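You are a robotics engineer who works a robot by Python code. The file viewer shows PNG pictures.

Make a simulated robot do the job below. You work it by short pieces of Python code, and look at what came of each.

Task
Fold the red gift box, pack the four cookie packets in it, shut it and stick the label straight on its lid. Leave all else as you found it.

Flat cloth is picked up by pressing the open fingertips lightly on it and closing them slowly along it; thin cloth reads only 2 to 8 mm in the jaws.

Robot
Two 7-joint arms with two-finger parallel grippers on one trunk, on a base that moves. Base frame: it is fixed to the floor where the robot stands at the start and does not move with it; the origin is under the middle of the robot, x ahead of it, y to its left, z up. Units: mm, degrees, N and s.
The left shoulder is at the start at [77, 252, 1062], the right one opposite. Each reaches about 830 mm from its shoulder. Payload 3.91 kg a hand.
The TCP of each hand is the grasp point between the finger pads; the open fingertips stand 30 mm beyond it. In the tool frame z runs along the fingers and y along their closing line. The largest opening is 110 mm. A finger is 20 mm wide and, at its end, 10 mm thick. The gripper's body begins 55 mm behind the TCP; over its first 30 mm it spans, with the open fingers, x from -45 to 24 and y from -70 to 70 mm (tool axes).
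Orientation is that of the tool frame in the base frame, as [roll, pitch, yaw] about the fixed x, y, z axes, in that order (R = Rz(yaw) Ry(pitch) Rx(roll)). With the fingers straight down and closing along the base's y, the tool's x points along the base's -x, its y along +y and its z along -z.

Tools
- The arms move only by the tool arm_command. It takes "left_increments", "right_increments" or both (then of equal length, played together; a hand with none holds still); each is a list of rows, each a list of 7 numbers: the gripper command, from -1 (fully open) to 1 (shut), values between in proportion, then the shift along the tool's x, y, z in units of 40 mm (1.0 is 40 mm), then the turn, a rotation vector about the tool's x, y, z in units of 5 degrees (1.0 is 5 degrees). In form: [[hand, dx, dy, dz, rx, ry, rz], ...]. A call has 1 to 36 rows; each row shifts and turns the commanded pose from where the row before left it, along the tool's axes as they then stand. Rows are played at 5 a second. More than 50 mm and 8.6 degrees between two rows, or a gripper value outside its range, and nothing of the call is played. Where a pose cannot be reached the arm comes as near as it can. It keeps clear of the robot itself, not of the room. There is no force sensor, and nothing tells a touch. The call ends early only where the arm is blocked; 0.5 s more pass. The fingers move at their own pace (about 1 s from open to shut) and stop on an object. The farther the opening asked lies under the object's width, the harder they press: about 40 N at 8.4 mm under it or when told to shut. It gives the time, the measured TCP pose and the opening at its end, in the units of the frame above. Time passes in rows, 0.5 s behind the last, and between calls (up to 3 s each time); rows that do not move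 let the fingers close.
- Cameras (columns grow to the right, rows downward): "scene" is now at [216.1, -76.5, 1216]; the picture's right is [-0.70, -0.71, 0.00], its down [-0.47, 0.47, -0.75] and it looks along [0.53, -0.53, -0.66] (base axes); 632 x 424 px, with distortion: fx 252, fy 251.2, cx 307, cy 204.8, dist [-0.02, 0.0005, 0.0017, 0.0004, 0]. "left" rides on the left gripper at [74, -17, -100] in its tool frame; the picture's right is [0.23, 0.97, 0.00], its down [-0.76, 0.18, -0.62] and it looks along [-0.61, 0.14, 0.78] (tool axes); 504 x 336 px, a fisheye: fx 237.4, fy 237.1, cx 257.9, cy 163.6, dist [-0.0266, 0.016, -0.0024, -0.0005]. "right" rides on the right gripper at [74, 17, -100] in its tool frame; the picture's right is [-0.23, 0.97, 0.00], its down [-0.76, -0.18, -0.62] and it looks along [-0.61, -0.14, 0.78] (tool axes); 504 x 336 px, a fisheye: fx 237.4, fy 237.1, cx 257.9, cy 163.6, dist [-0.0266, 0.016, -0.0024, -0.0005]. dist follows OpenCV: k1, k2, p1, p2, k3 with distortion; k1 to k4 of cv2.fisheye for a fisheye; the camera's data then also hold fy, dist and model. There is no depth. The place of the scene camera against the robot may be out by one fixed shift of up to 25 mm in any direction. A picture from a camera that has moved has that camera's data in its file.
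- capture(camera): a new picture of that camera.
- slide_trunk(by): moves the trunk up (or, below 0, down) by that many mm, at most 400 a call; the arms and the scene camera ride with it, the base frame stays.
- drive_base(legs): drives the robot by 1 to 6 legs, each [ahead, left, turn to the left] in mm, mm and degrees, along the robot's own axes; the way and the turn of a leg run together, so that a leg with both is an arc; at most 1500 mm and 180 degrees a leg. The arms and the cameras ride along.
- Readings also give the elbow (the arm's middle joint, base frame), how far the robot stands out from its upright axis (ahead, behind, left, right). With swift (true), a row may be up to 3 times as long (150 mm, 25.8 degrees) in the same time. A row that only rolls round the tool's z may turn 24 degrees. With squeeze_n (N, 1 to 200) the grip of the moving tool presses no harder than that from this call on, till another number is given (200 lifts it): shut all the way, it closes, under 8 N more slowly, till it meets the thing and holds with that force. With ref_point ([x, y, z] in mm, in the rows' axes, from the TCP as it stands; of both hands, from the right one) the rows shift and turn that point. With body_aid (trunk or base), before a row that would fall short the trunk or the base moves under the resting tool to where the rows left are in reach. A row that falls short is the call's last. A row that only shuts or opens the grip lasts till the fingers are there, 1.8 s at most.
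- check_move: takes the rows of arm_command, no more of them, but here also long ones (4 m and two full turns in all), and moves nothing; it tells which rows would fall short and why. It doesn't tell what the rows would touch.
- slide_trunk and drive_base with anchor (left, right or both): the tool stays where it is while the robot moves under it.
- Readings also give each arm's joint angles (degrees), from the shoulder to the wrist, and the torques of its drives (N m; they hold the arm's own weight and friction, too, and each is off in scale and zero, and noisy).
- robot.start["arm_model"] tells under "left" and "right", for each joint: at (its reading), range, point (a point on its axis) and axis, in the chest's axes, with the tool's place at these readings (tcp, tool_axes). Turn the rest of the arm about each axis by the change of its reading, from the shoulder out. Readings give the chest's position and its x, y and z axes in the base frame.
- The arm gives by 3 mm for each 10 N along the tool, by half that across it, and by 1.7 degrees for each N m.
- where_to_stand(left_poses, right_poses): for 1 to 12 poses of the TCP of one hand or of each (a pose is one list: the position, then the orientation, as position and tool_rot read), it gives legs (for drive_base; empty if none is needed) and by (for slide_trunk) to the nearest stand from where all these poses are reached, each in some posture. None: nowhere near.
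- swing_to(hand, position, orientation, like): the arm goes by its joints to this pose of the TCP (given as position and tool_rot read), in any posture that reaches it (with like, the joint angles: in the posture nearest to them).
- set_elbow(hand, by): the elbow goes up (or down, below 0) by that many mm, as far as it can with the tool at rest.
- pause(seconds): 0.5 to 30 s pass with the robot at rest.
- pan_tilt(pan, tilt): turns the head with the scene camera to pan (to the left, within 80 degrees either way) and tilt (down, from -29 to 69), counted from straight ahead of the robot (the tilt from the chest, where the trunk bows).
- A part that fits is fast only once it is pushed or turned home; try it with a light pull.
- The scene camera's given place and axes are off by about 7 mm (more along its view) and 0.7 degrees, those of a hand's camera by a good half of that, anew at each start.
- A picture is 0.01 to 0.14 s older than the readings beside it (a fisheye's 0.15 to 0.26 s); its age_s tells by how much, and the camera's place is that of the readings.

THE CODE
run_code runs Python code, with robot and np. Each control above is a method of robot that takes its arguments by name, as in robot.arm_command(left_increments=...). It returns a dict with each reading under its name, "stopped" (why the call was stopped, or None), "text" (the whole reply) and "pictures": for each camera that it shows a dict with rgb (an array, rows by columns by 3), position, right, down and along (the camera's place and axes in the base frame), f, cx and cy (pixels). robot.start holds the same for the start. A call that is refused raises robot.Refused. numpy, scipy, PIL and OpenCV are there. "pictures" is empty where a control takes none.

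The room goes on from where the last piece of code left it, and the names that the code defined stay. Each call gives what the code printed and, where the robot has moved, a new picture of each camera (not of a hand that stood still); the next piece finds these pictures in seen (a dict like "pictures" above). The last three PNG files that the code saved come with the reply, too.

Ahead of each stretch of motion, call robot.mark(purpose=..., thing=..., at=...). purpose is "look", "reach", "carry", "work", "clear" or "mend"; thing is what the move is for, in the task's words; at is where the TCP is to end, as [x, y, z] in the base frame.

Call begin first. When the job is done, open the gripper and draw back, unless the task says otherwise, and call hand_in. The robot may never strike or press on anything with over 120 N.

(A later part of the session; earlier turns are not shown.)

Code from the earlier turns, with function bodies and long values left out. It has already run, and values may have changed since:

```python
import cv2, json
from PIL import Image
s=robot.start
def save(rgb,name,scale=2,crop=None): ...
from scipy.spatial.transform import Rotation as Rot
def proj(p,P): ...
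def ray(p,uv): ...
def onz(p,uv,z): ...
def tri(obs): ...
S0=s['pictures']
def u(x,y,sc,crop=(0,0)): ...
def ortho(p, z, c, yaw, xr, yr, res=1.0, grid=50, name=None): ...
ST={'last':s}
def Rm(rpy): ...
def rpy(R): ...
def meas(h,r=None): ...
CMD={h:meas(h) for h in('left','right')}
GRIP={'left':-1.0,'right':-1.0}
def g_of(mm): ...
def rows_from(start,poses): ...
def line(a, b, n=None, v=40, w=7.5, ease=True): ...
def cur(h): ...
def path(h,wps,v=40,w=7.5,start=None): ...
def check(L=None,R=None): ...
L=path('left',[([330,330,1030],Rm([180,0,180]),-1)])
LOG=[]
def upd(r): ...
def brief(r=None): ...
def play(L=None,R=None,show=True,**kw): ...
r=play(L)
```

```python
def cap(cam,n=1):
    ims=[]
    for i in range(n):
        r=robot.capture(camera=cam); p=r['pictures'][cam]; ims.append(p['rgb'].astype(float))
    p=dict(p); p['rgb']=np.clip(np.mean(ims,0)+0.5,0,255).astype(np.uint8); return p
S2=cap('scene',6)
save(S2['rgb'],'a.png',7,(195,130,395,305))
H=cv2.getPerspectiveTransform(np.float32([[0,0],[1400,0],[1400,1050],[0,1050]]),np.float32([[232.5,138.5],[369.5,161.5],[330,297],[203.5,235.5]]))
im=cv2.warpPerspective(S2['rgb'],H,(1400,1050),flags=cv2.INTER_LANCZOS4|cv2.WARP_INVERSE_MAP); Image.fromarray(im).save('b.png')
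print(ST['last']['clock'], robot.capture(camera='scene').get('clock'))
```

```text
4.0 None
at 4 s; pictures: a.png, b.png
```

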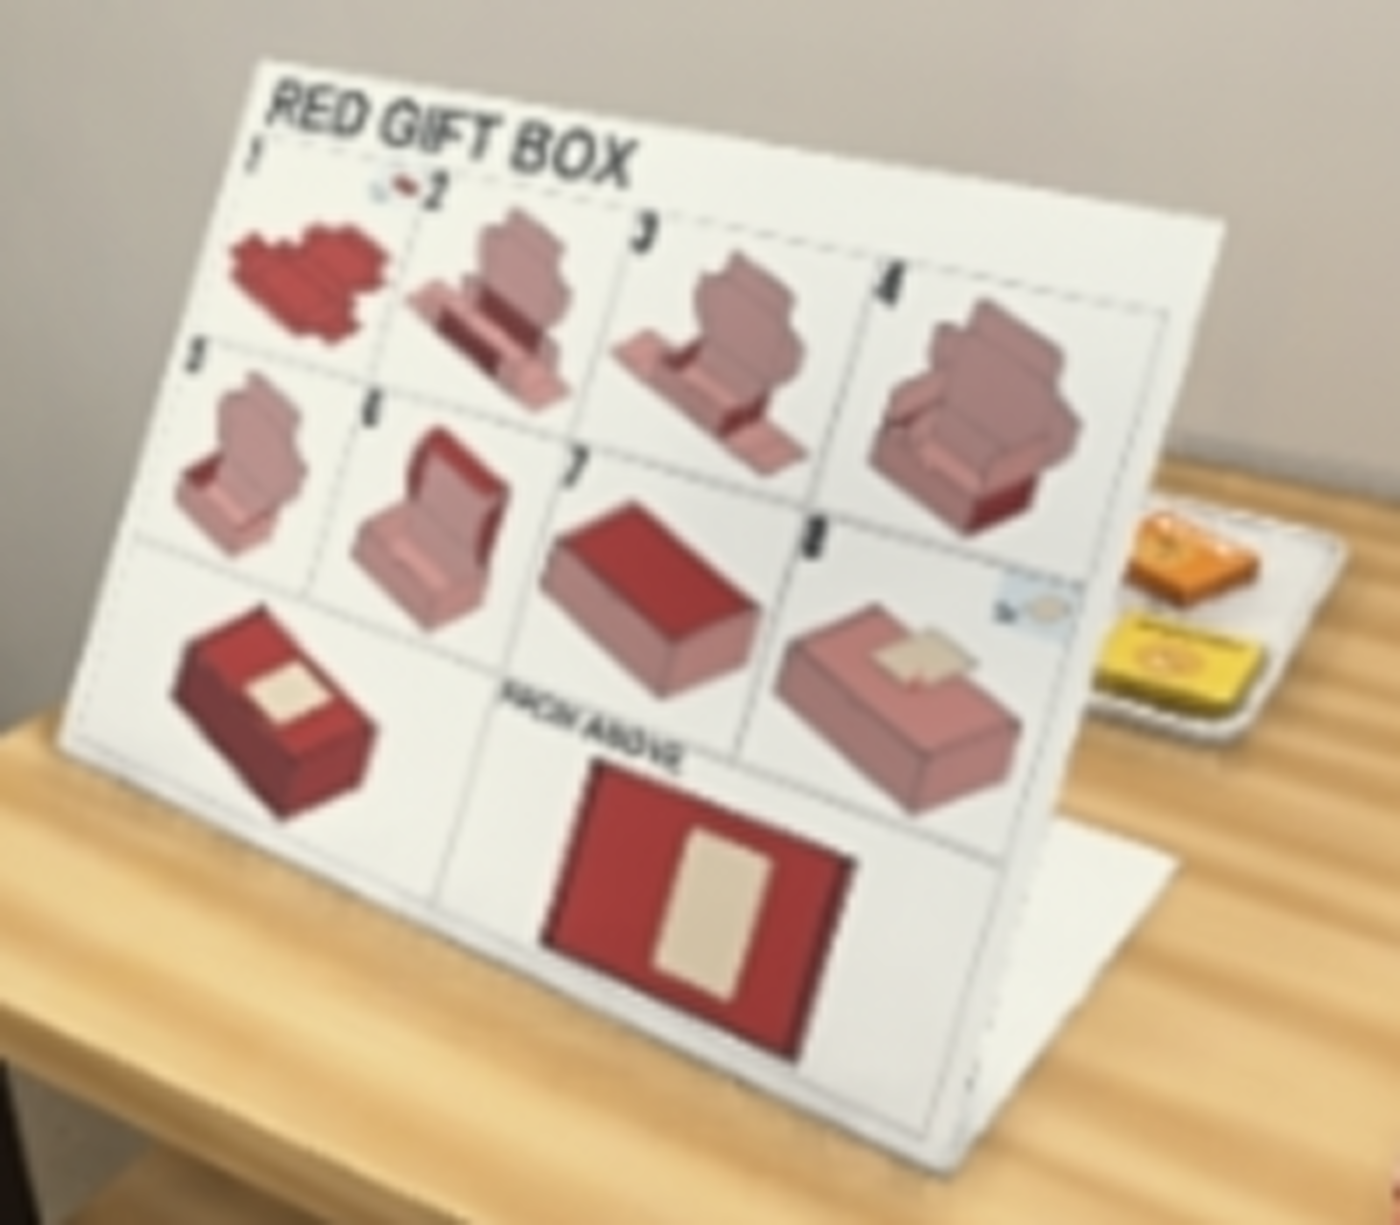

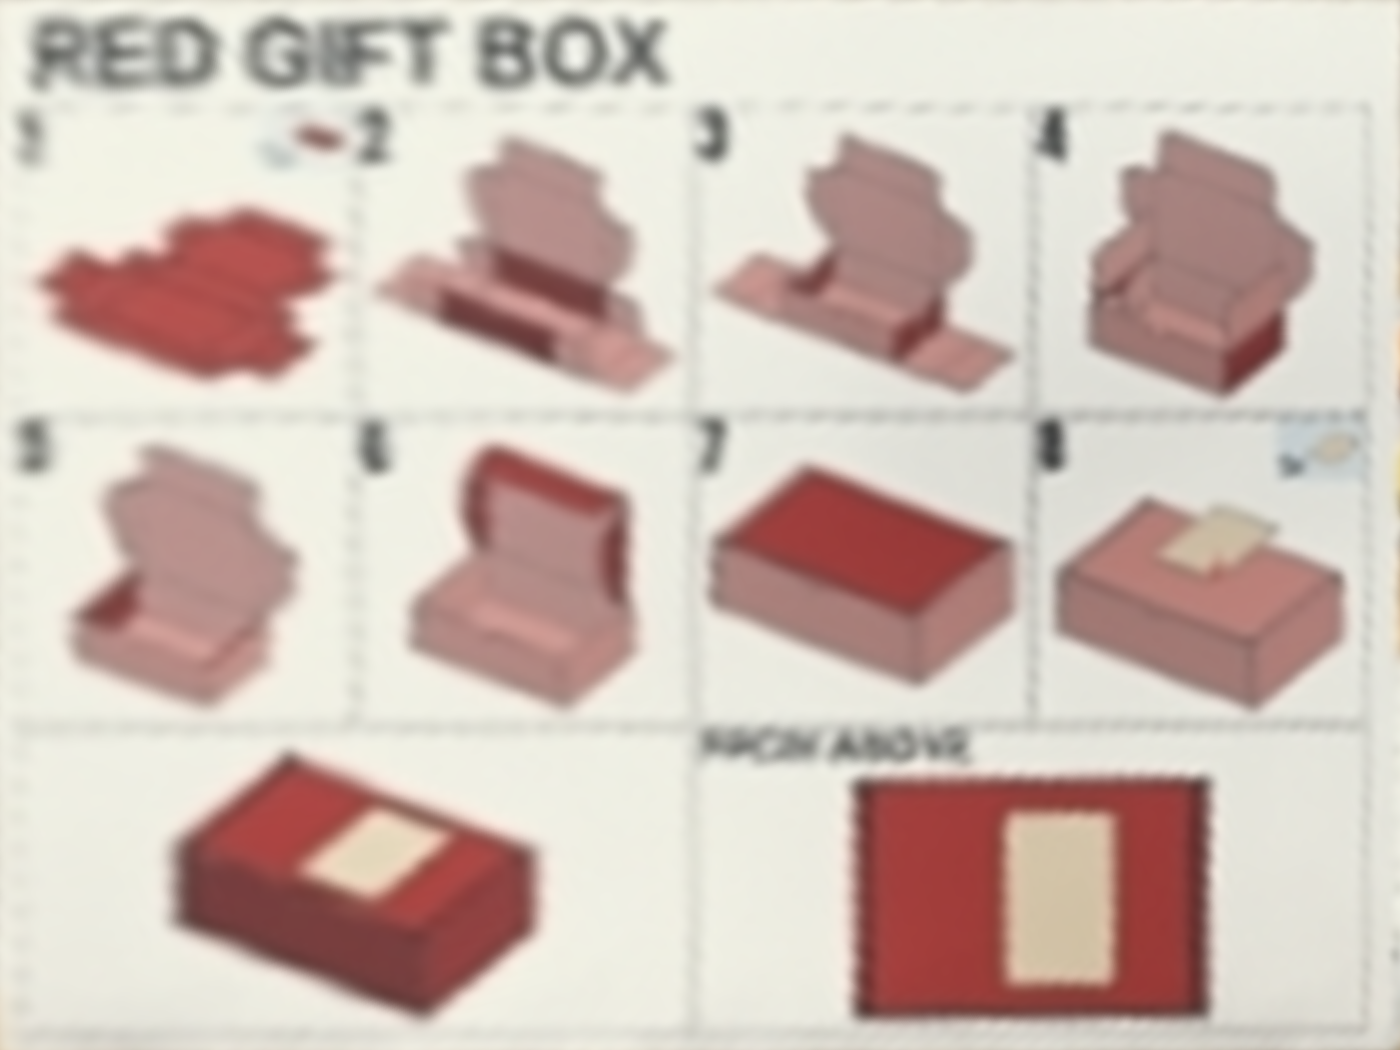

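```python
ortho(S0['scene'],858,(597,-402),-22,(-250,480),(-420,420),0.6,50,'a.png')
ortho(S2,858,(597,-402),-22,(-250,480),(-250,1100),0.9,50,'b.png');
```

```text
at 4 s; pictures: a.png, b.png
```

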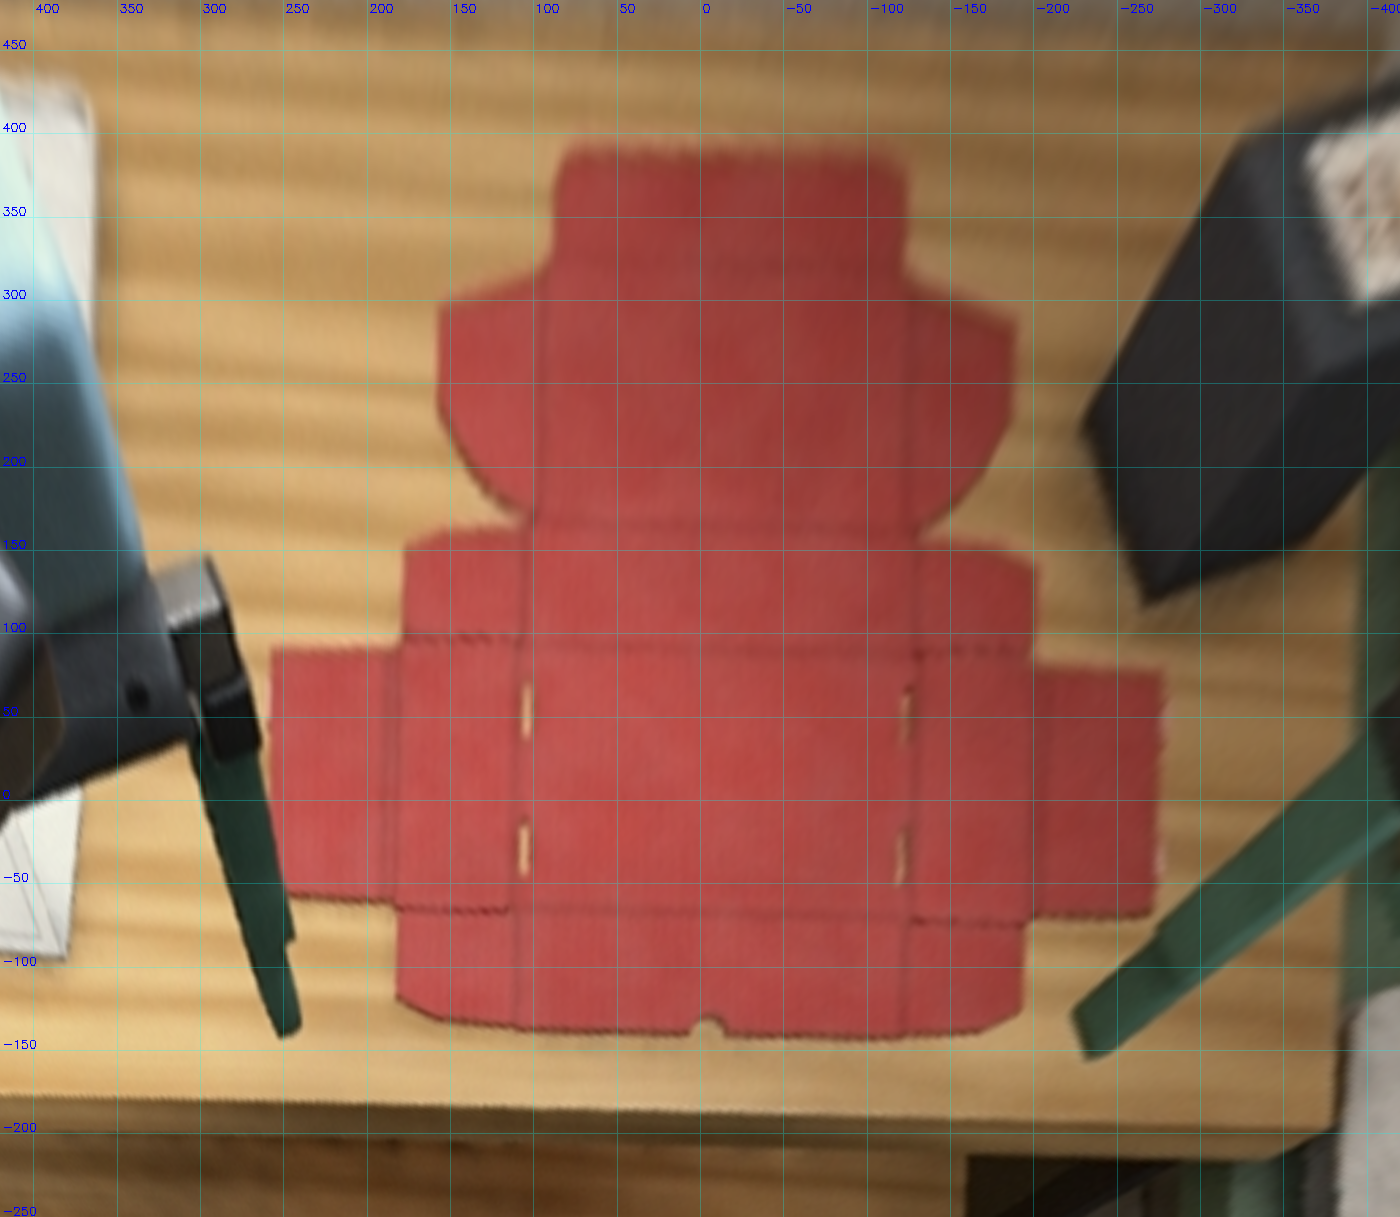

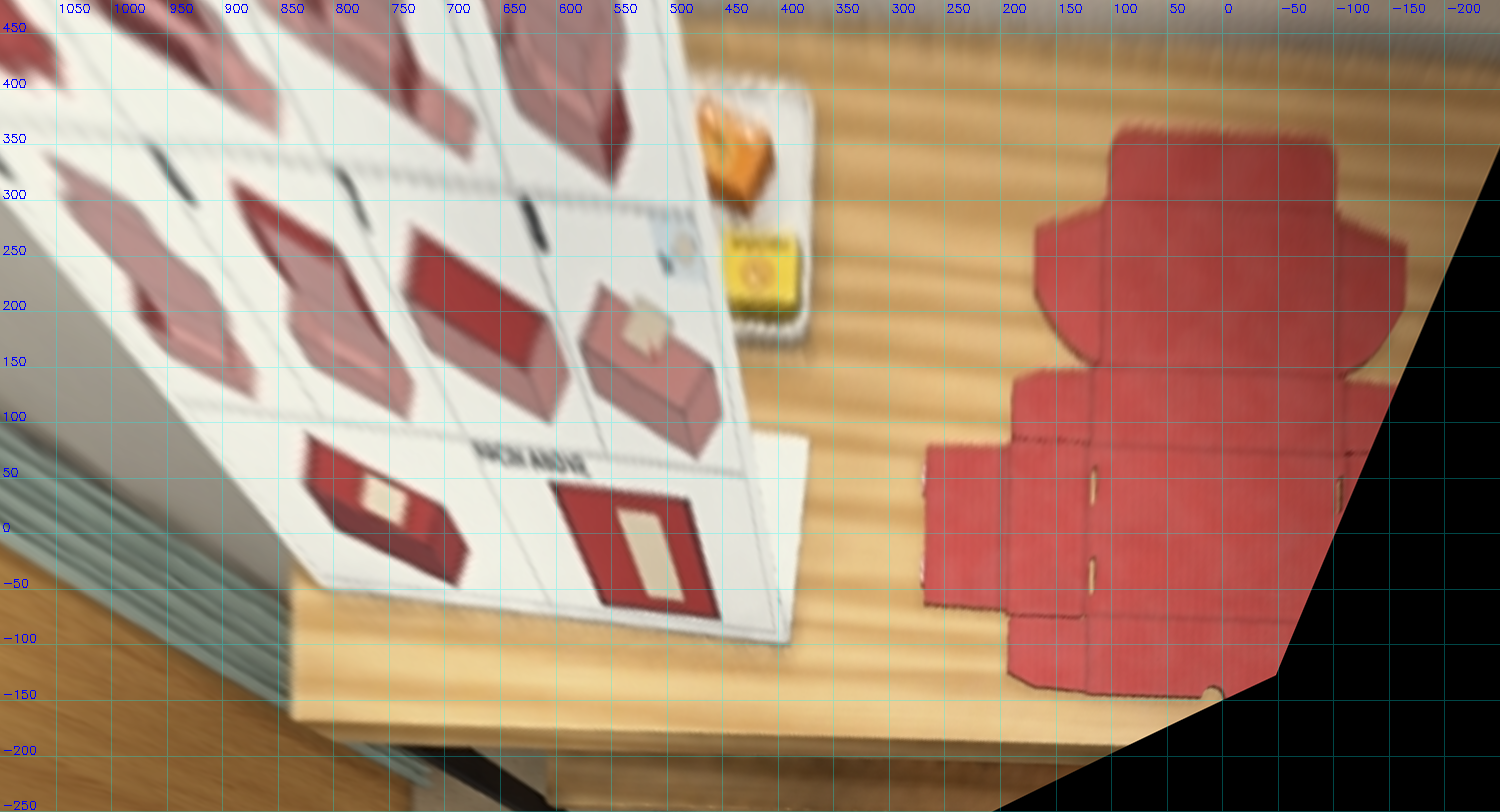

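```python
robot.mark(purpose='look',thing='the room for the base before the table',at=[330,330,1030])
r=robot.pan_tilt(pan=-23,tilt=62); upd(r)
S3=cap('scene',3); save(S3['rgb'],'a.png',2.2)
print({k:v for k,v in S3.items() if k!='rgb'})
ortho(S3,0,(0,0),-23,(-300,900),(-800,800),1.2,100,'b.png');
```

```text
{'position': array([ 211.8,  -31.3, 1183. ]), 'right': array([-0.3912, -0.9203,  0.    ]), 'down': array([-0.813 ,  0.3456, -0.4686]), 'along': array([ 0.4313, -0.1833, -0.8834]), 'f': 252.0, 'cx': 307.0, 'cy': 204.8, 'fy': 251.2, 'dist': array([-0.02  ,  0.0005,  0.0017,  0.0004,  0.    ]), 'model': 'radial', 'age_s': 0.032}
at 5 s; pictures: scene, a.png, b.png
```

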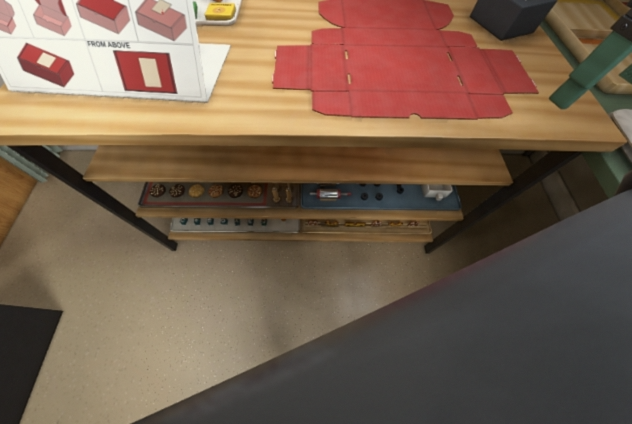

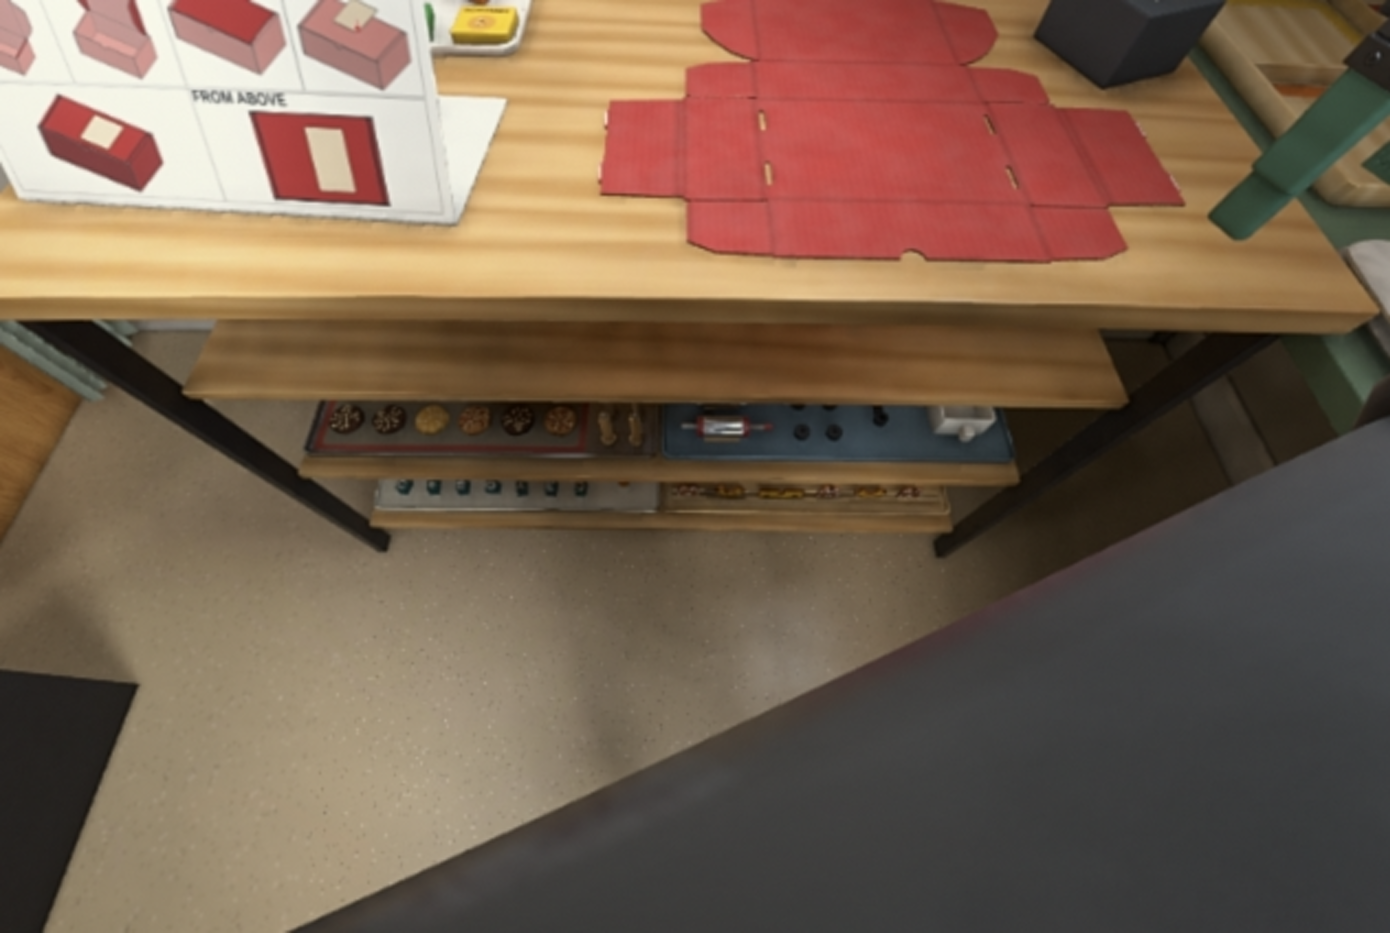

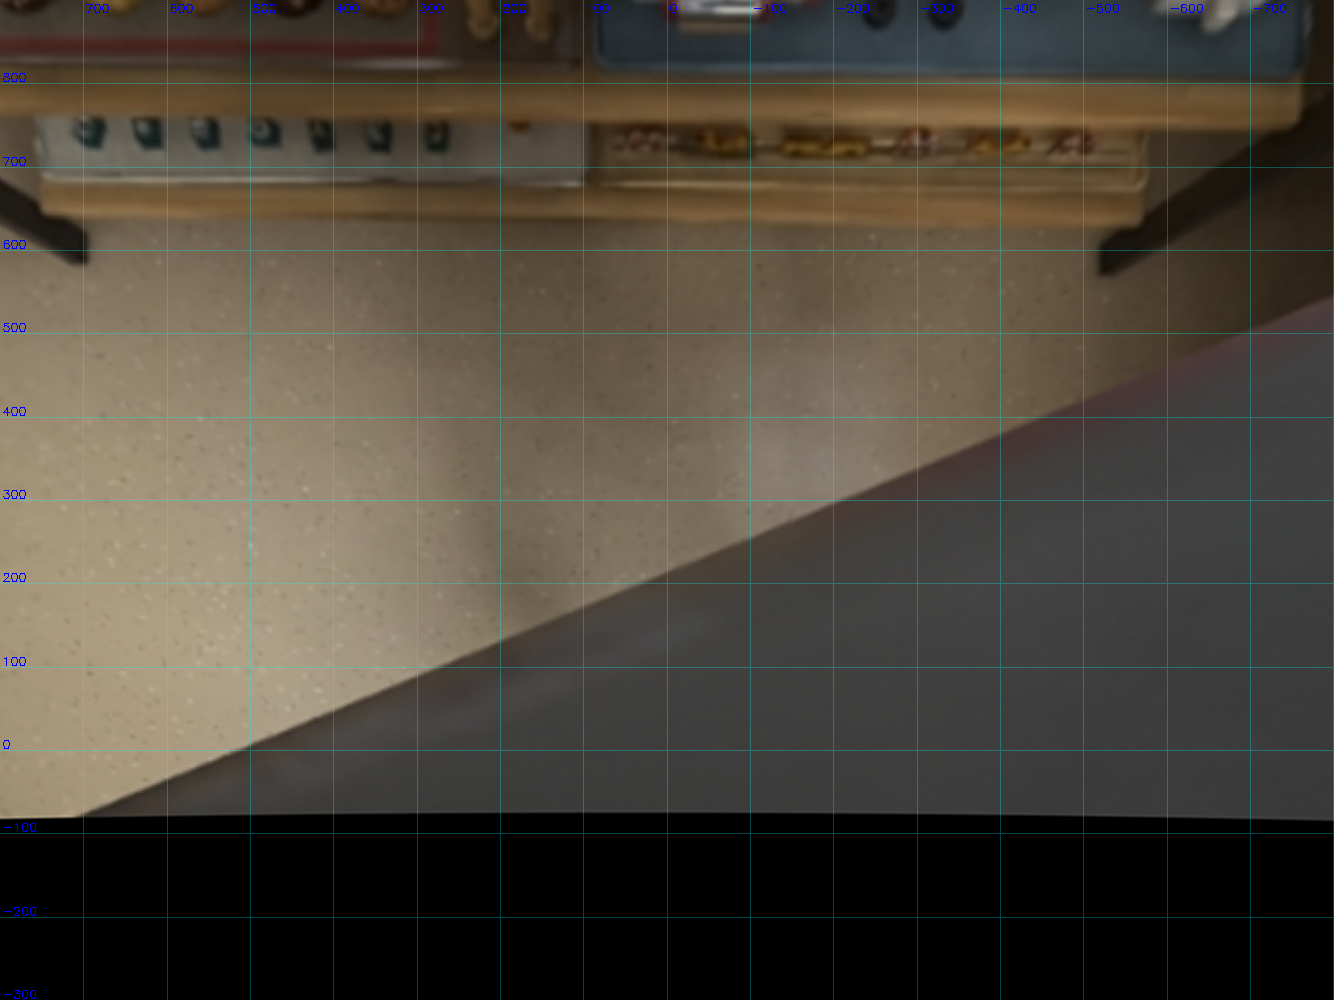

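```python
def tf(P,yaw=-23.3,c=(0,0)):
    a=np.radians(yaw); d=np.array(P[:2])-c
    return np.round([d[0]*np.cos(a)+d[1]*np.sin(a),-d[0]*np.sin(a)+d[1]*np.cos(a),P[2]],1)
X,e=tri([(S0['scene'],u(1138,425,2.5)),(S0['right'],u(243,416,3))]); print('shirt corner',tf(X),e)
for z in (700,750,800):
    print(z,[tf(onz(S0['scene'],u(*q,2.5),z)) for q in [(1135,512),(1330,640)]],[tf(onz(S0['right'],u(*q,3),z)) for q in [(312,0),(320,262),(283,0)]])
X,e=tri([(S0['left'],u(172,222,3)),(S0['right'],u(968,470,3))]); print('notch',X,tf(X),e)
X,e=tri([(S2,(369.5,161.5)),(S0['scene'],u(120,199,2.5))]); print('leaflet top right',X,tf(X),e)
```

```text
shirt corner [ 584.2 -519.4  869.1] [array([-0.1, -0.1]), array([-0.1, -0.2])]
700 [array([ 607.7, -624. ,  700. ]), array([ 381.8, -659.9,  700. ])] [array([ 377. , -566.9,  700. ]), array([ 567.3, -567.3,  700. ]), array([ 374.1, -591.8,  700. ])]
750 [array([ 571. , -562.1,  750. ]), array([ 367. , -594.4,  750. ])] [array([ 377.7, -532. ,  750. ]), array([ 545.8, -532.4,  750. ]), array([ 375.1, -554. ,  750. ])]
800 [array([ 534.3, -500.2,  800. ]), array([ 352.1, -529. ,  800. ])] [array([ 378.4, -497.2,  800. ]), array([ 524.3, -497.5,  800. ]), array([ 376.2, -516.3,  800. ])]
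notch [ 479.81984861 -348.49739263  835.64902576] [ 578.5 -130.3  835.6] [array([-0.3,  0.7]), array([ 0. , -0.8])]
leaflet top right [ 812.67476929  -80.72962784 1105.65802287] [ 778.3  247.3 1105.7] [array([ 0.5, -1.2]), array([0.4, 1.8])]
at 5 s; pictures: none, as the robot has not moved
```

```python
th=np.radians(-23.2); d=np.array([131.,-198.]); c,sn=np.cos(-th/2),np.sin(-th/2)
leg=np.array([c*d[0]-sn*d[1],sn*d[0]+c*d[1]])*(th/2)/np.sin(th/2); print(leg)
robot.mark(purpose='reach',thing='the red gift box',at=[260,-704,1029])
r=robot.drive_base(legs=[[float(leg[0]),float(leg[1]),-23.2]]); upd(r)
r=robot.pan_tilt(pan=0,tilt=45); upd(r); print(r['text'])
CMD={h:meas(h) for h in('left','right')}
```

```text
[ 169.29194509 -168.76526004]
clock: 9.1
left_position: [565.6, -33.3, 1028.6]
left_tool_rot: [180.0, 0.1, 155.8]
left_opening: 110.0
left_joint angles: [135.9, 76.6, -70.3, 133.7, -63.6, 110.8, -117.4]
left_joint torques: [8.8, -2.4, 5.43, -1.64, 0.11, -0.14, -0.09]
left_elbow: [521.9, 252.2, 1097.6]
right_position: [252.0, -708.7, 1028.7]
right_tool_rot: [180.0, 0.1, 155.8]
right_opening: 109.8
right_joint angles: [30.0, 90.0, 34.8, 128.9, -68.1, 114.8, -136.2]
right_joint torques: [6.65, 12.47, 5.85, -2.34, 0.0, -0.03, -0.03]
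right_elbow: [-18.8, -774.3, 1079.0]
trunk travel left (down, up): [-326.0, 188.0]
robot x, y, heading: [127.2, -198.0, -24.2]
stands out: [380.0, 311.0, 639.0, 652.0]
chest position: [185.8, -224.4, 1075.5]
chest axes: [[0.7725, -0.3458, -0.5326], [0.4086, 0.9127, 0.0], [0.4861, -0.2176, 0.8464]]
head pan, tilt: [0.0, 45.1]
at 9 s; pictures: scene, right, left
```

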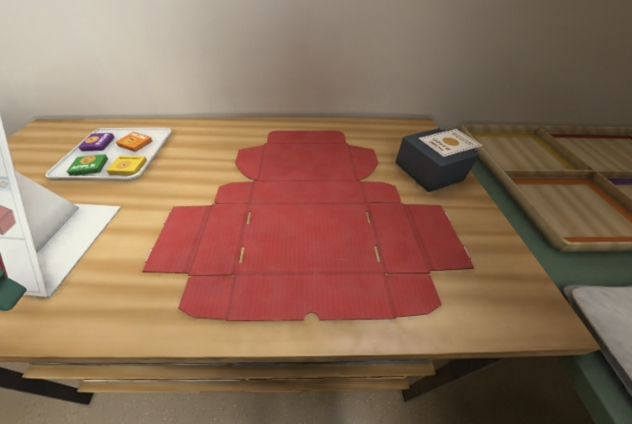

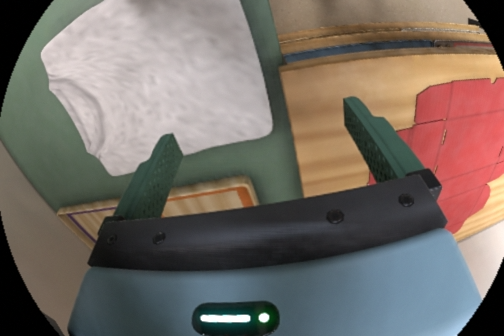

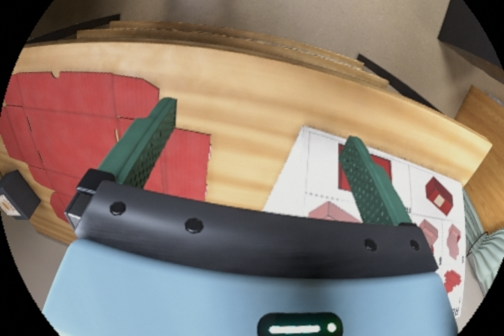

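```python
A={c:cap(c,5) for c in('scene','left','right')}
save(A['scene']['rgb'],'a.png',4,(130,115,500,335))
save(A['left']['rgb'],'b.png',5,(0,55,260,250))
save(A['right']['rgb'],'c.png',6,(330,60,504,250))
for c in A: print(c,{k:v for k,v in A[c].items() if k in('position','right','down','along')})
```

```text
scene {'position': array([ 352.6, -299.2, 1210.4]), 'right': array([-0.4093, -0.9124,  0.    ]), 'down': array([-0.6466,  0.29  , -0.7056]), 'along': array([ 0.6438, -0.2888, -0.7086])}
left {'position': array([ 491.8,  -17.9, 1130.1]), 'right': array([0.19  , 0.9818, 0.0011]), 'down': array([ 0.768 , -0.1494,  0.6228]), 'along': array([ 0.6116, -0.1175, -0.7824])}
right {'position': array([ 193. , -664.1, 1129.3]), 'right': array([6.054e-01, 7.960e-01, 3.000e-04]), 'down': array([ 0.6222, -0.4734,  0.6236]), 'along': array([ 0.4964, -0.3773, -0.7818])}
at 9 s; pictures: a.png, b.png, c.png
```

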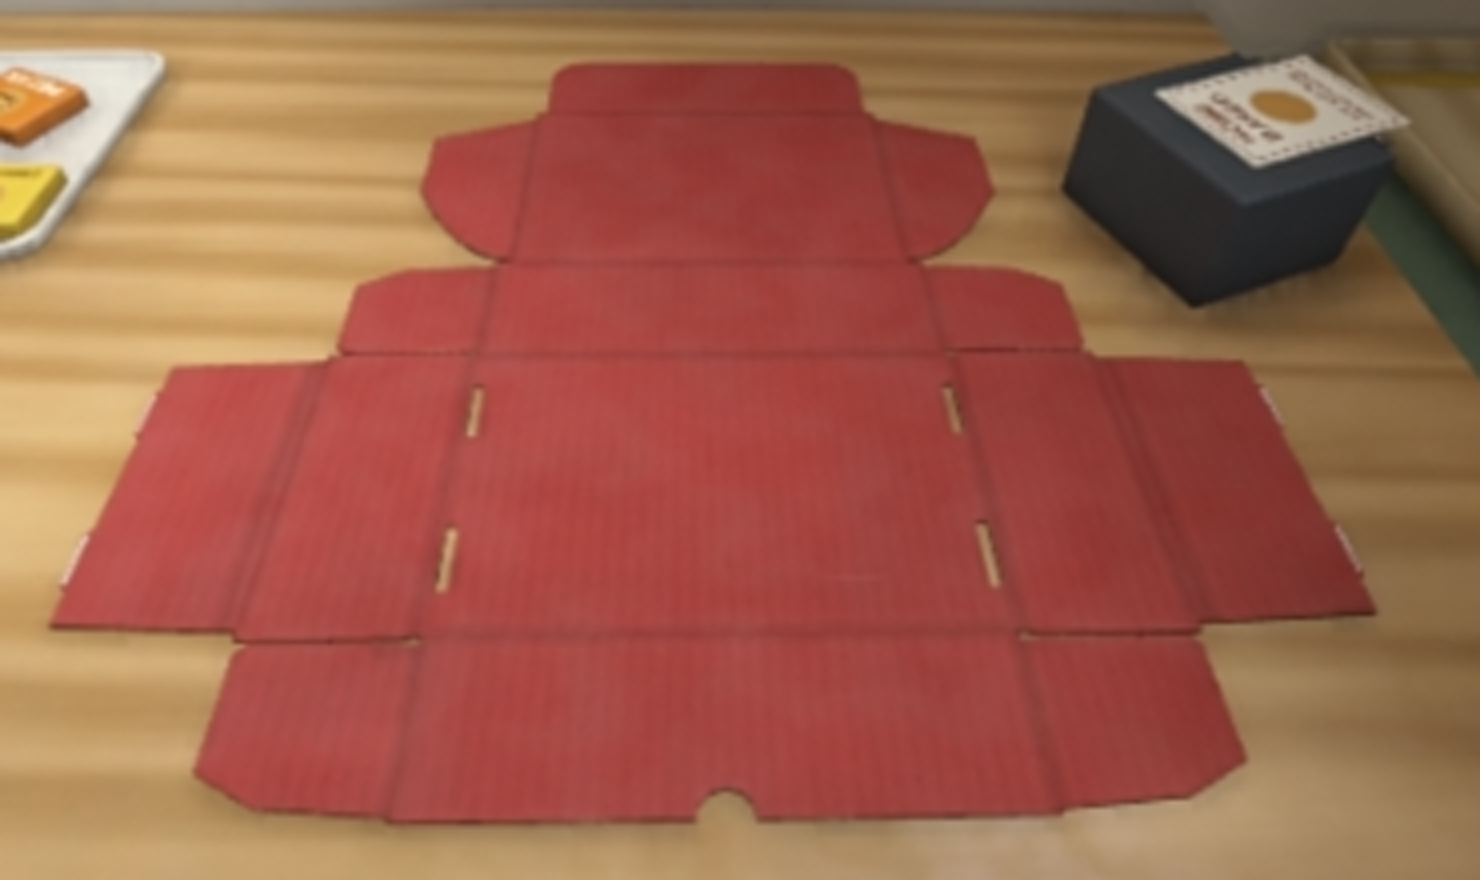

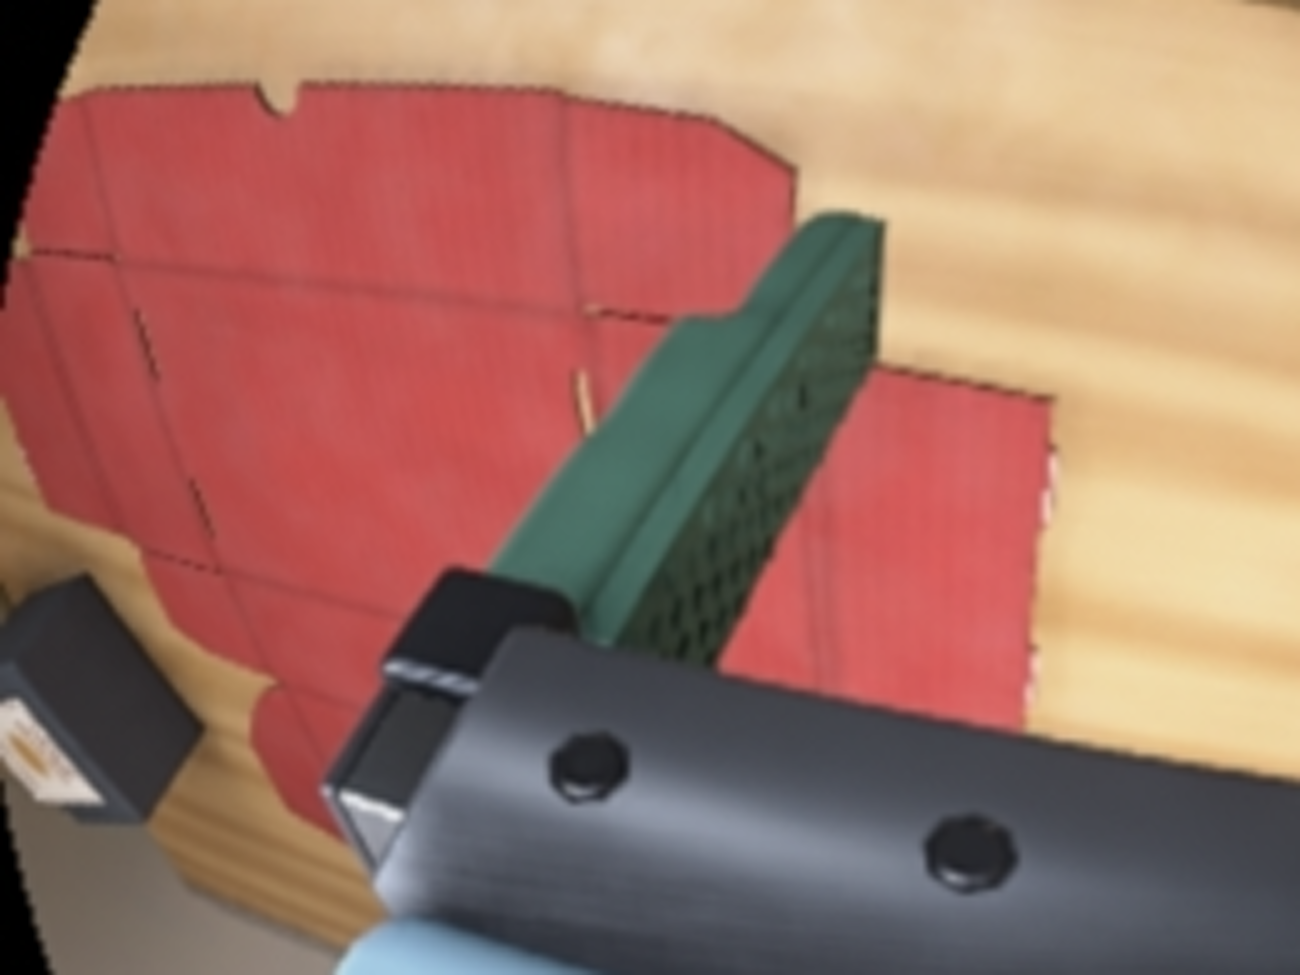

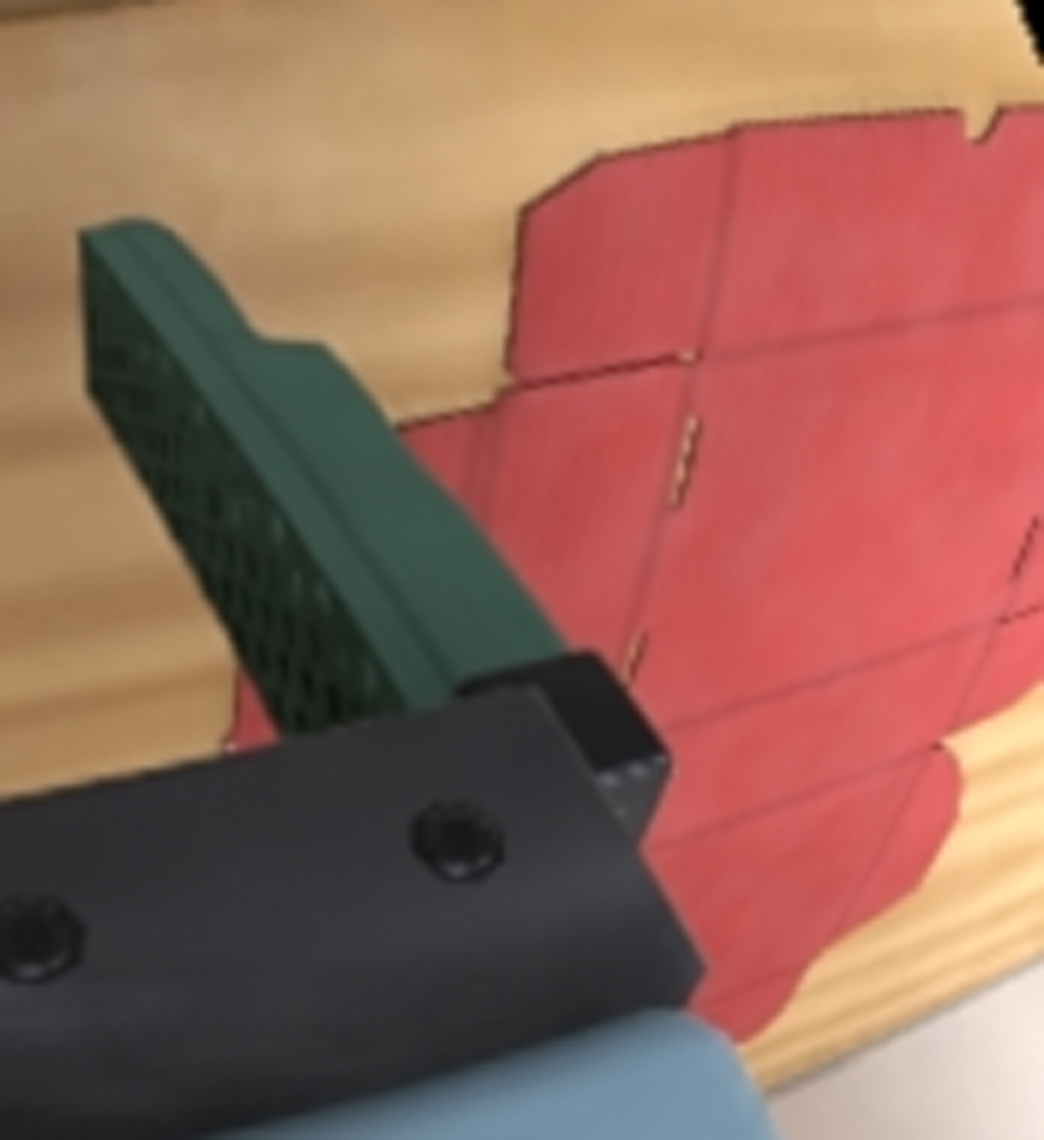

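```python
def mark_pts(p,Ps,sc,crop,name,lines=None,col=(0,255,255)):
    a=p['rgb'][crop[1]:crop[3],crop[0]:crop[2]]; a=cv2.resize(a,None,fx=sc,fy=sc,interpolation=cv2.INTER_CUBIC).copy()
    def px(P):
        q=proj(p,P); return np.clip((q-np.array(crop[:2])+0.5)*sc-0.5,-1e4,1e4)
    if Ps is not None and len(Ps):
        for q in px(Ps): cv2.circle(a,(int(round(q[0])),int(round(q[1]))),3,col,1,cv2.LINE_AA)
    for ln in lines or []:
        ln=np.array(ln,float); pts=np.concatenate([np.linspace(ln[i],ln[i+1],8) for i in range(len(ln)-1)])
        cv2.polylines(a,[np.round(px(pts)*16).astype(np.int32)],False,col,1,cv2.LINE_AA,4)
    if name: Image.fromarray(a).save(name)
    return a
A_r=ST['last']
for h,nm in(('left','a.png'),('right','b.png')):
    p,R=meas(h); Ps=[p+R@np.array([x,y,30]) for x in(-10,10) for y in(-55,55)]
    print(h,np.round(proj(A[h],Ps),1))
    mark_pts(A[h],Ps,5,(130,85,430,230),nm)
```

```text
left [[171.6 125.7]
 [328.  156. ]
 [173.   98.5]
 [339.2 132.8]]
right [[185.5 154.8]
 [343.5 124.4]
 [174.3 131.4]
 [342.1  96.8]]
at 9 s; pictures: a.png, b.png
```

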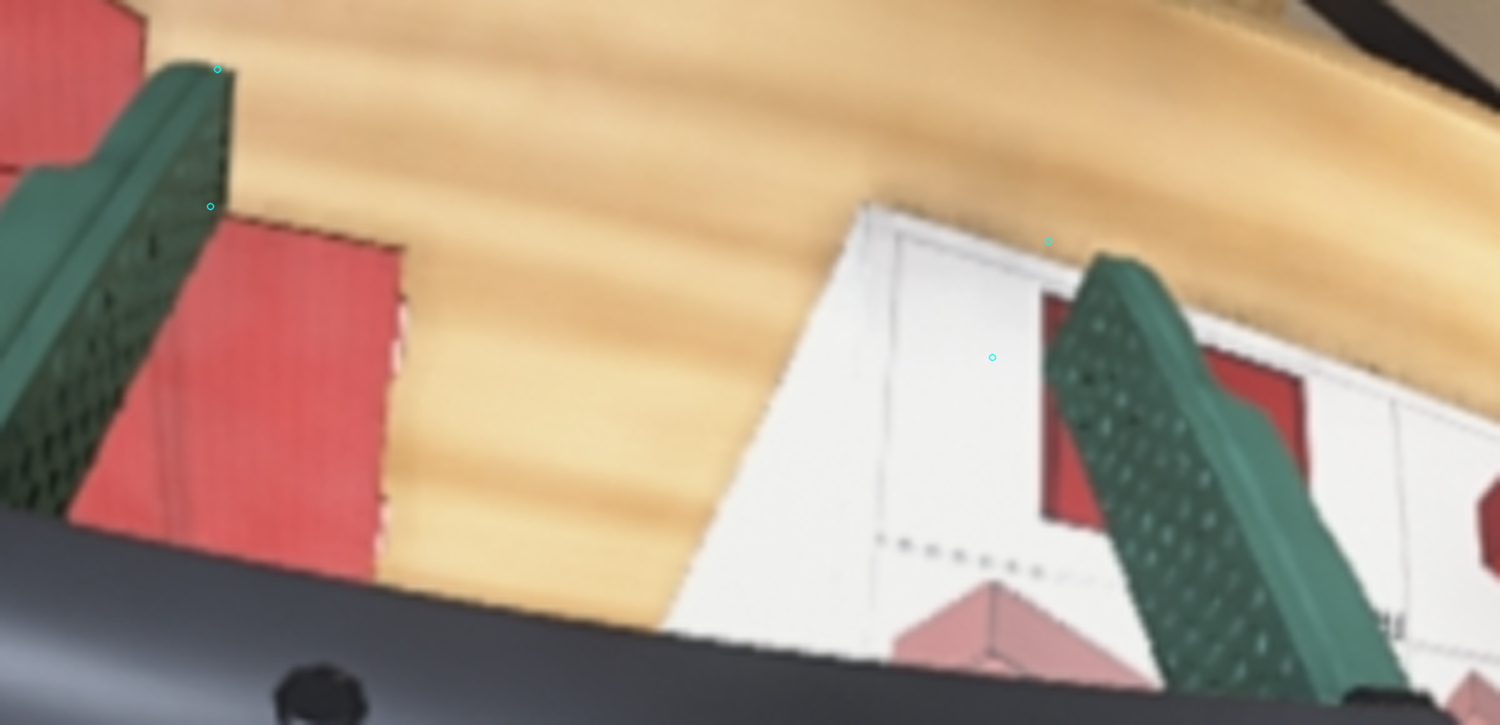

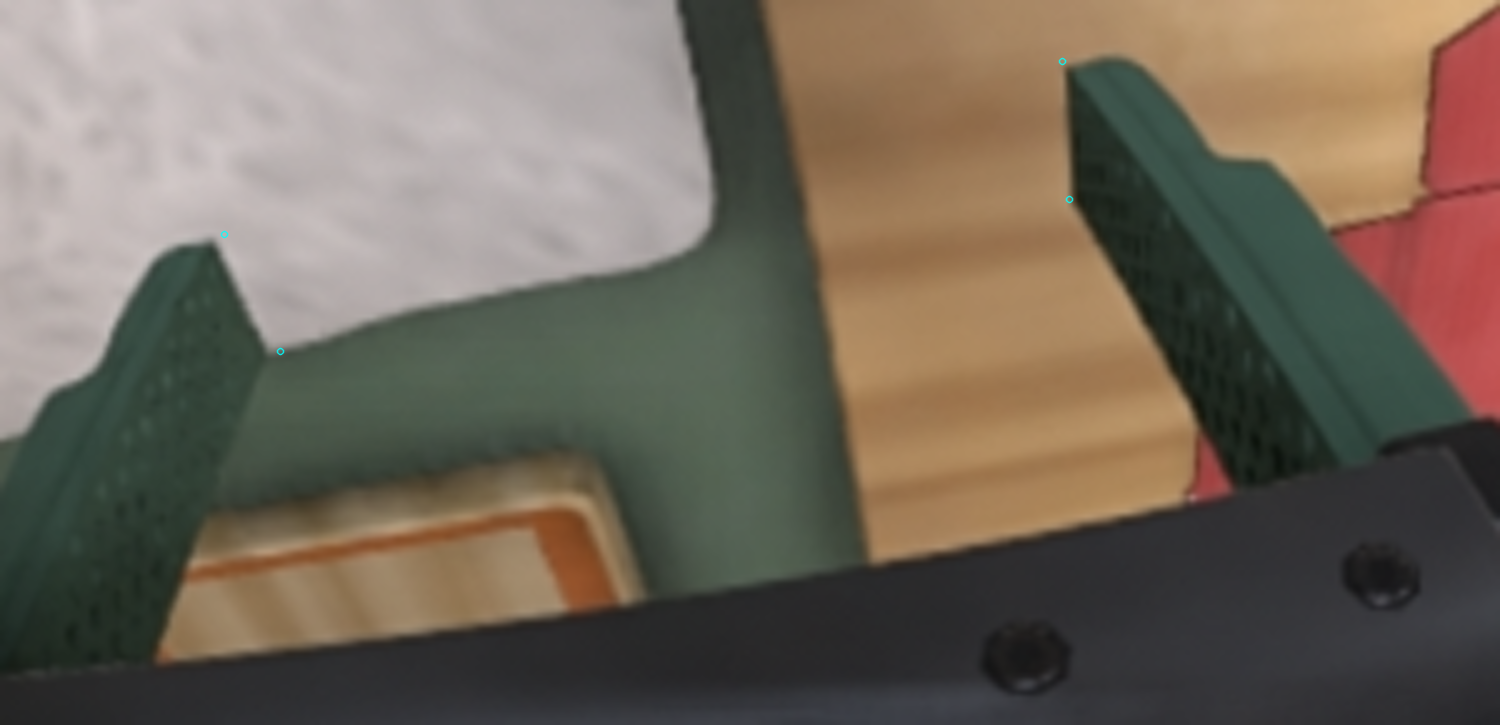

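```python
from scipy.optimize import least_squares
CAL={'scene':np.zeros(9),'left':np.zeros(6),'right':np.zeros(6)}
def fix(p,cam,c=None,head=-24.2):
    c=CAL[cam] if c is None else c
    M=np.stack([p['right'],p['down'],p['along']],1); U,_,Vt=np.linalg.svd(M); M=U@Vt
    q=dict(p); q['position']=p['position']+M@c[:3]
    if cam=='scene': q['position']=q['position']+Rot.from_euler('z',head,degrees=True).apply(c[6:9])
    M2=M@Rot.from_rotvec(c[3:6],degrees=True).as_matrix(); q['right'],q['down'],q['along']=M2.T
    return q
SH=dict(Xft=-150,Yw=118,rn=11,e1x=-146,e1y=168,e2x=-135,e2y=188,a=80,sx=42,sy=114,ai=75,Yi=270,Xh=150,Yl=110,d1x=280,d1y=175,d2x=215,Xl=305)
def feat(n,S):
    sg=1 if n[0]=='L' else -1; k=n[1:]
    x,y={'fw':(S['Xft'],S['Yw']),'no':(S['Xft'],S['rn']),'e1':(S['e1x'],S['e1y']),'e2':(S['e2x'],S['e2y']),'bf':(-S['a'],S['Yw']),'bb':(S['a'],S['Yw']),
     'sf':(-S['sx'],S['sy']),'sb':(S['sx'],S['sy']),'if':(-S['ai'],S['Yi']),'ib':(S['ai'],S['Yi']),'b1':(-S['e1x'],S['e1y']),'b2':(-S['e2x'],S['e2y']),
     'h':(S['Xh'],S['Yl']),'d1':(S['d1x'],S['d1y']),'d2':(S['d2x'],S['d1y']),'l':(S['Xl'],S['Yl'])}[k]
    return np.array([x,sg*y,0.])
OBS=[]
def add(p,cam,head,sc,crop,d,w=1):
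    for n,q in d.items(): OBS.append((p,cam,head,n,np.array(u(q[0],q[1],sc,crop)),w))
add(A['scene'],'scene',-24.2,4,(130,115),dict(Lfw=(386,820),Rfw=(1062,811),Lno=(697,820),Rno=(757,819),Le1=(250,806),Le2=(195,772),Re1=(1192,795),Re2=(1245,760),Lbf=(422,637),Rbf=(1019,634),Lif=(51,625),Lib=(172,368),Rif=(1376,610),Rib=(1243,361),Lbb=(478,354),Rbb=(948,354),Lsf=(447,559),Lsb=(475,411),Rsf=(989,553),Rsb=(952,409),Lb2=(356,287),Rb2=(1061,283),Lh=(510,261),Rh=(909,260),Ld1=(434,139),Ld2=(421,190),Rd1=(975,139),Rd2=(994,191),Ll=(538,116),Rl=(873,115)))
add(A['left'],'left',0,5,(0,55),dict(Rno=(258,84),Lno=(300,83),Rfw=(85,93),Lfw=(563,93),Le1=(715,121),Le2=(795,168),Rbf=(118,260),Lbf=(586,310),Lsf=(585,403),Rsf=(148,345),Rsb=(203,510),Lif=(1055,398),Rbb=(222,573)))
add(A['right'],'right',0,6,(330,60),dict(Re1=(598,158),Re2=(523,210),Rfw=(735,127),Rno=(963,110),Lno=(1000,106),Rbf=(701,358),Rsf=(684,462),Lsb=(1026,548),Lbb=(997,622)))
add(S0['scene'],'scene',-0.1,2.5,(0,0),dict(Lsf=(631,494),Lsb=(615,443),Rsf=(858,441),Rsb=(821,399),Rif=(1003,426),Rib=(931,362),Lib=(447,459),Le2=(559,584),Re2=(972,479),Ld1=(530,347)),0.8)
add(S3,'scene',-0.1,2.2,(0,0),dict(Lsf=(768,174),Lsb=(762,121),Rsf=(1012,178),Rsb=(990,124),Lif=(601,193),Lib=(609,102),Rif=(1185,205),Rib=(1128,110),Le2=(688,241),Re2=(1127,248)),0.8)
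add(S0['left'],'left',0,3,(0,0),dict(Lsf=(291,452),Lif=(527,542),Lfw=(331,308),Rno=(157,205),Lno=(187,222),Rsf=(44,291),Rsb=(48,386)),0.8)
add(S0['right'],'right',0,3,(0,0),dict(Rsf=(718,583),Re2=(588,436),Re1=(640,422),Rfw=(741,428),Rno=(950,457),Lno=(990,466)),0.8)
TIP=[]
for h,d in(('left',{(10,-55):(235,71),(-10,-55):(227,212),(10,55):(1100,253),(-10,55):(1044,372)}),('right',{(10,-55):(215,239),(-10,-55):(269,355),(10,55):(1065,67),(-10,55):(1074,202)})):
    p,R=meas(h,A_r)
    for k,q in d.items(): TIP.append((A[h],h,p+R@np.array([k[0],k[1],30]),np.array(u(q[0],q[1],5,(130,85)))))
keys=list(SH)
def unpack(x):
    return {'scene':x[:9],'left':x[9:15],'right':x[15:21]},x[21:25],dict(zip(keys,x[25:]))
def res(x):
    C,B,S=unpack(x); Rz=Rot.from_euler('z',B[3],degrees=True).as_matrix(); out=[]; cache={}
    for p,cam,head,n,q,w in OBS:
        if id(p) not in cache: cache[id(p)]=fix(p,cam,C[cam],head)
        out+=list(w*(proj(cache[id(p)],B[:3]+Rz@feat(n,S))[0]-q)/0.4)
    for p,cam,P,q in TIP: out+=list((proj(fix(p,cam,C[cam]),P)[0]-q)/0.5)
    out+=list(C['scene']/[4,4,7,.5,.5,.5,12,12,12])+list(C['left']/[3,3,4,.35,.35,.35])+list(C['right']/[3,3,4,.35,.35,.35])
    return np.array(out)
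x0=np.r_[np.zeros(21),605,-405,842,-23.3,[SH[k] for k in keys]]
sol=least_squares(res,x0,loss='soft_l1'); C,B,S=unpack(sol.x)
np.set_printoptions(suppress=True,precision=2,linewidth=200)
sd=np.sqrt(np.diag(np.linalg.inv(sol.jac.T@sol.jac)))
print(C,B,sd[21:25],{k:round(v,1) for k,v in S.items()},np.sqrt(np.mean(sol.fun**2)))
rr=sol.fun[:2*len(OBS)].reshape(-1,2)*0.4
print([(o[1],o[3],np.round(e,1)) for o,e in zip(OBS,rr) if np.abs(e).max()>0.7]); print(sol.fun[2*len(OBS):2*len(OBS)+16]*0.5)
```

```text
{'scene': array([ -7.96,  -4.47,  -8.35,  -0.73,   0.02,  -0.83,   0.15,   7.51, -13.17]), 'left': array([-4.79, -1.91,  6.7 ,  0.11, -0.08, -0.05]), 'right': array([ 0.44, -1.01,  2.58,  0.01,  0.1 , -0.4 ])} [ 613.77 -404.12  836.23  -22.6 ] [0.92 0.59 0.96 0.08] {'Xft': np.float64(-151.5), 'Yw': np.float64(120.6), 'rn': np.float64(11.0), 'e1x': np.float64(-146.0), 'e1y': np.float64(170.1), 'e2x': np.float64(-133.8), 'e2y': np.float64(194.4), 'a': np.float64(80.2), 'sx': np.float64(42.2), 'sy': np.float64(116.9), 'ai': np.float64(72.6), 'Yi': np.float64(274.2), 'Xh': np.float64(155.0), 'Yl': np.float64(113.0), 'd1x': np.float64(278.5), 'd1y': np.float64(176.1), 'd2x': np.float64(221.9), 'Xl': np.float64(306.4)} 0.8707147151188834
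[('left', 'Lbf', array([-0.8,  0. ])), ('left', 'Lsf', array([0.3, 1.7])), ('right', 'Lbb', array([ 0.8, -0.4])), ('scene', 'Le2', array([-0. ,  0.7])), ('scene', 'Re2', array([ 0.9, -0.9])), ('left', 'Lno', array([-1. , -0.3]))]
[ 0.22 -0.37  0.09  0.16  0.09  0.01 -0.75 -0.   -0.44 -0.53  0.09  0.05  0.39 -0.11 -0.26  1.  ]
at 9 s; pictures: none, as the robot has not moved
```

```python
CAL.update(C); HEAD=-24.2
WC=np.array([613.8,-404.1,834.0]); WYAW=-22.6; WR=Rot.from_euler('z',WYAW,degrees=True).as_matrix()
def W(P): return WC+np.array(P,float)@WR.T        # work frame -> base
def Wi(P): return (np.array(P,float)-WC)@WR
def wcam(p,cam,head=None):
    q=fix(p,cam,None,HEAD if head is None else head); q['position']=Wi(q['position'])
    for k in('right','down','along'): q[k]=q[k]@WR
    return q
def look(cam,n=3): return wcam(cap(cam,n),cam)
As=wcam(A['scene'],'scene')
ortho(As,2,(0,0),0,(-180,420),(-300,300),0.5,20,'a.png')
ortho(As,2,(0,0),0,(-250,500),(-450,900),0.9,50,'b.png')
print(As['position'],Wi([127.2,-198,0]),Wi(ST['last']['chest position']))
save(A['scene']['rgb'],'c.png',8,(35,115,185,195))
```

```text
[-283.6   12.   372.3] [-528.44    3.28 -834.  ] [-464.19    1.42  241.5 ]
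at 9 s; pictures: a.png, b.png, c.png
```

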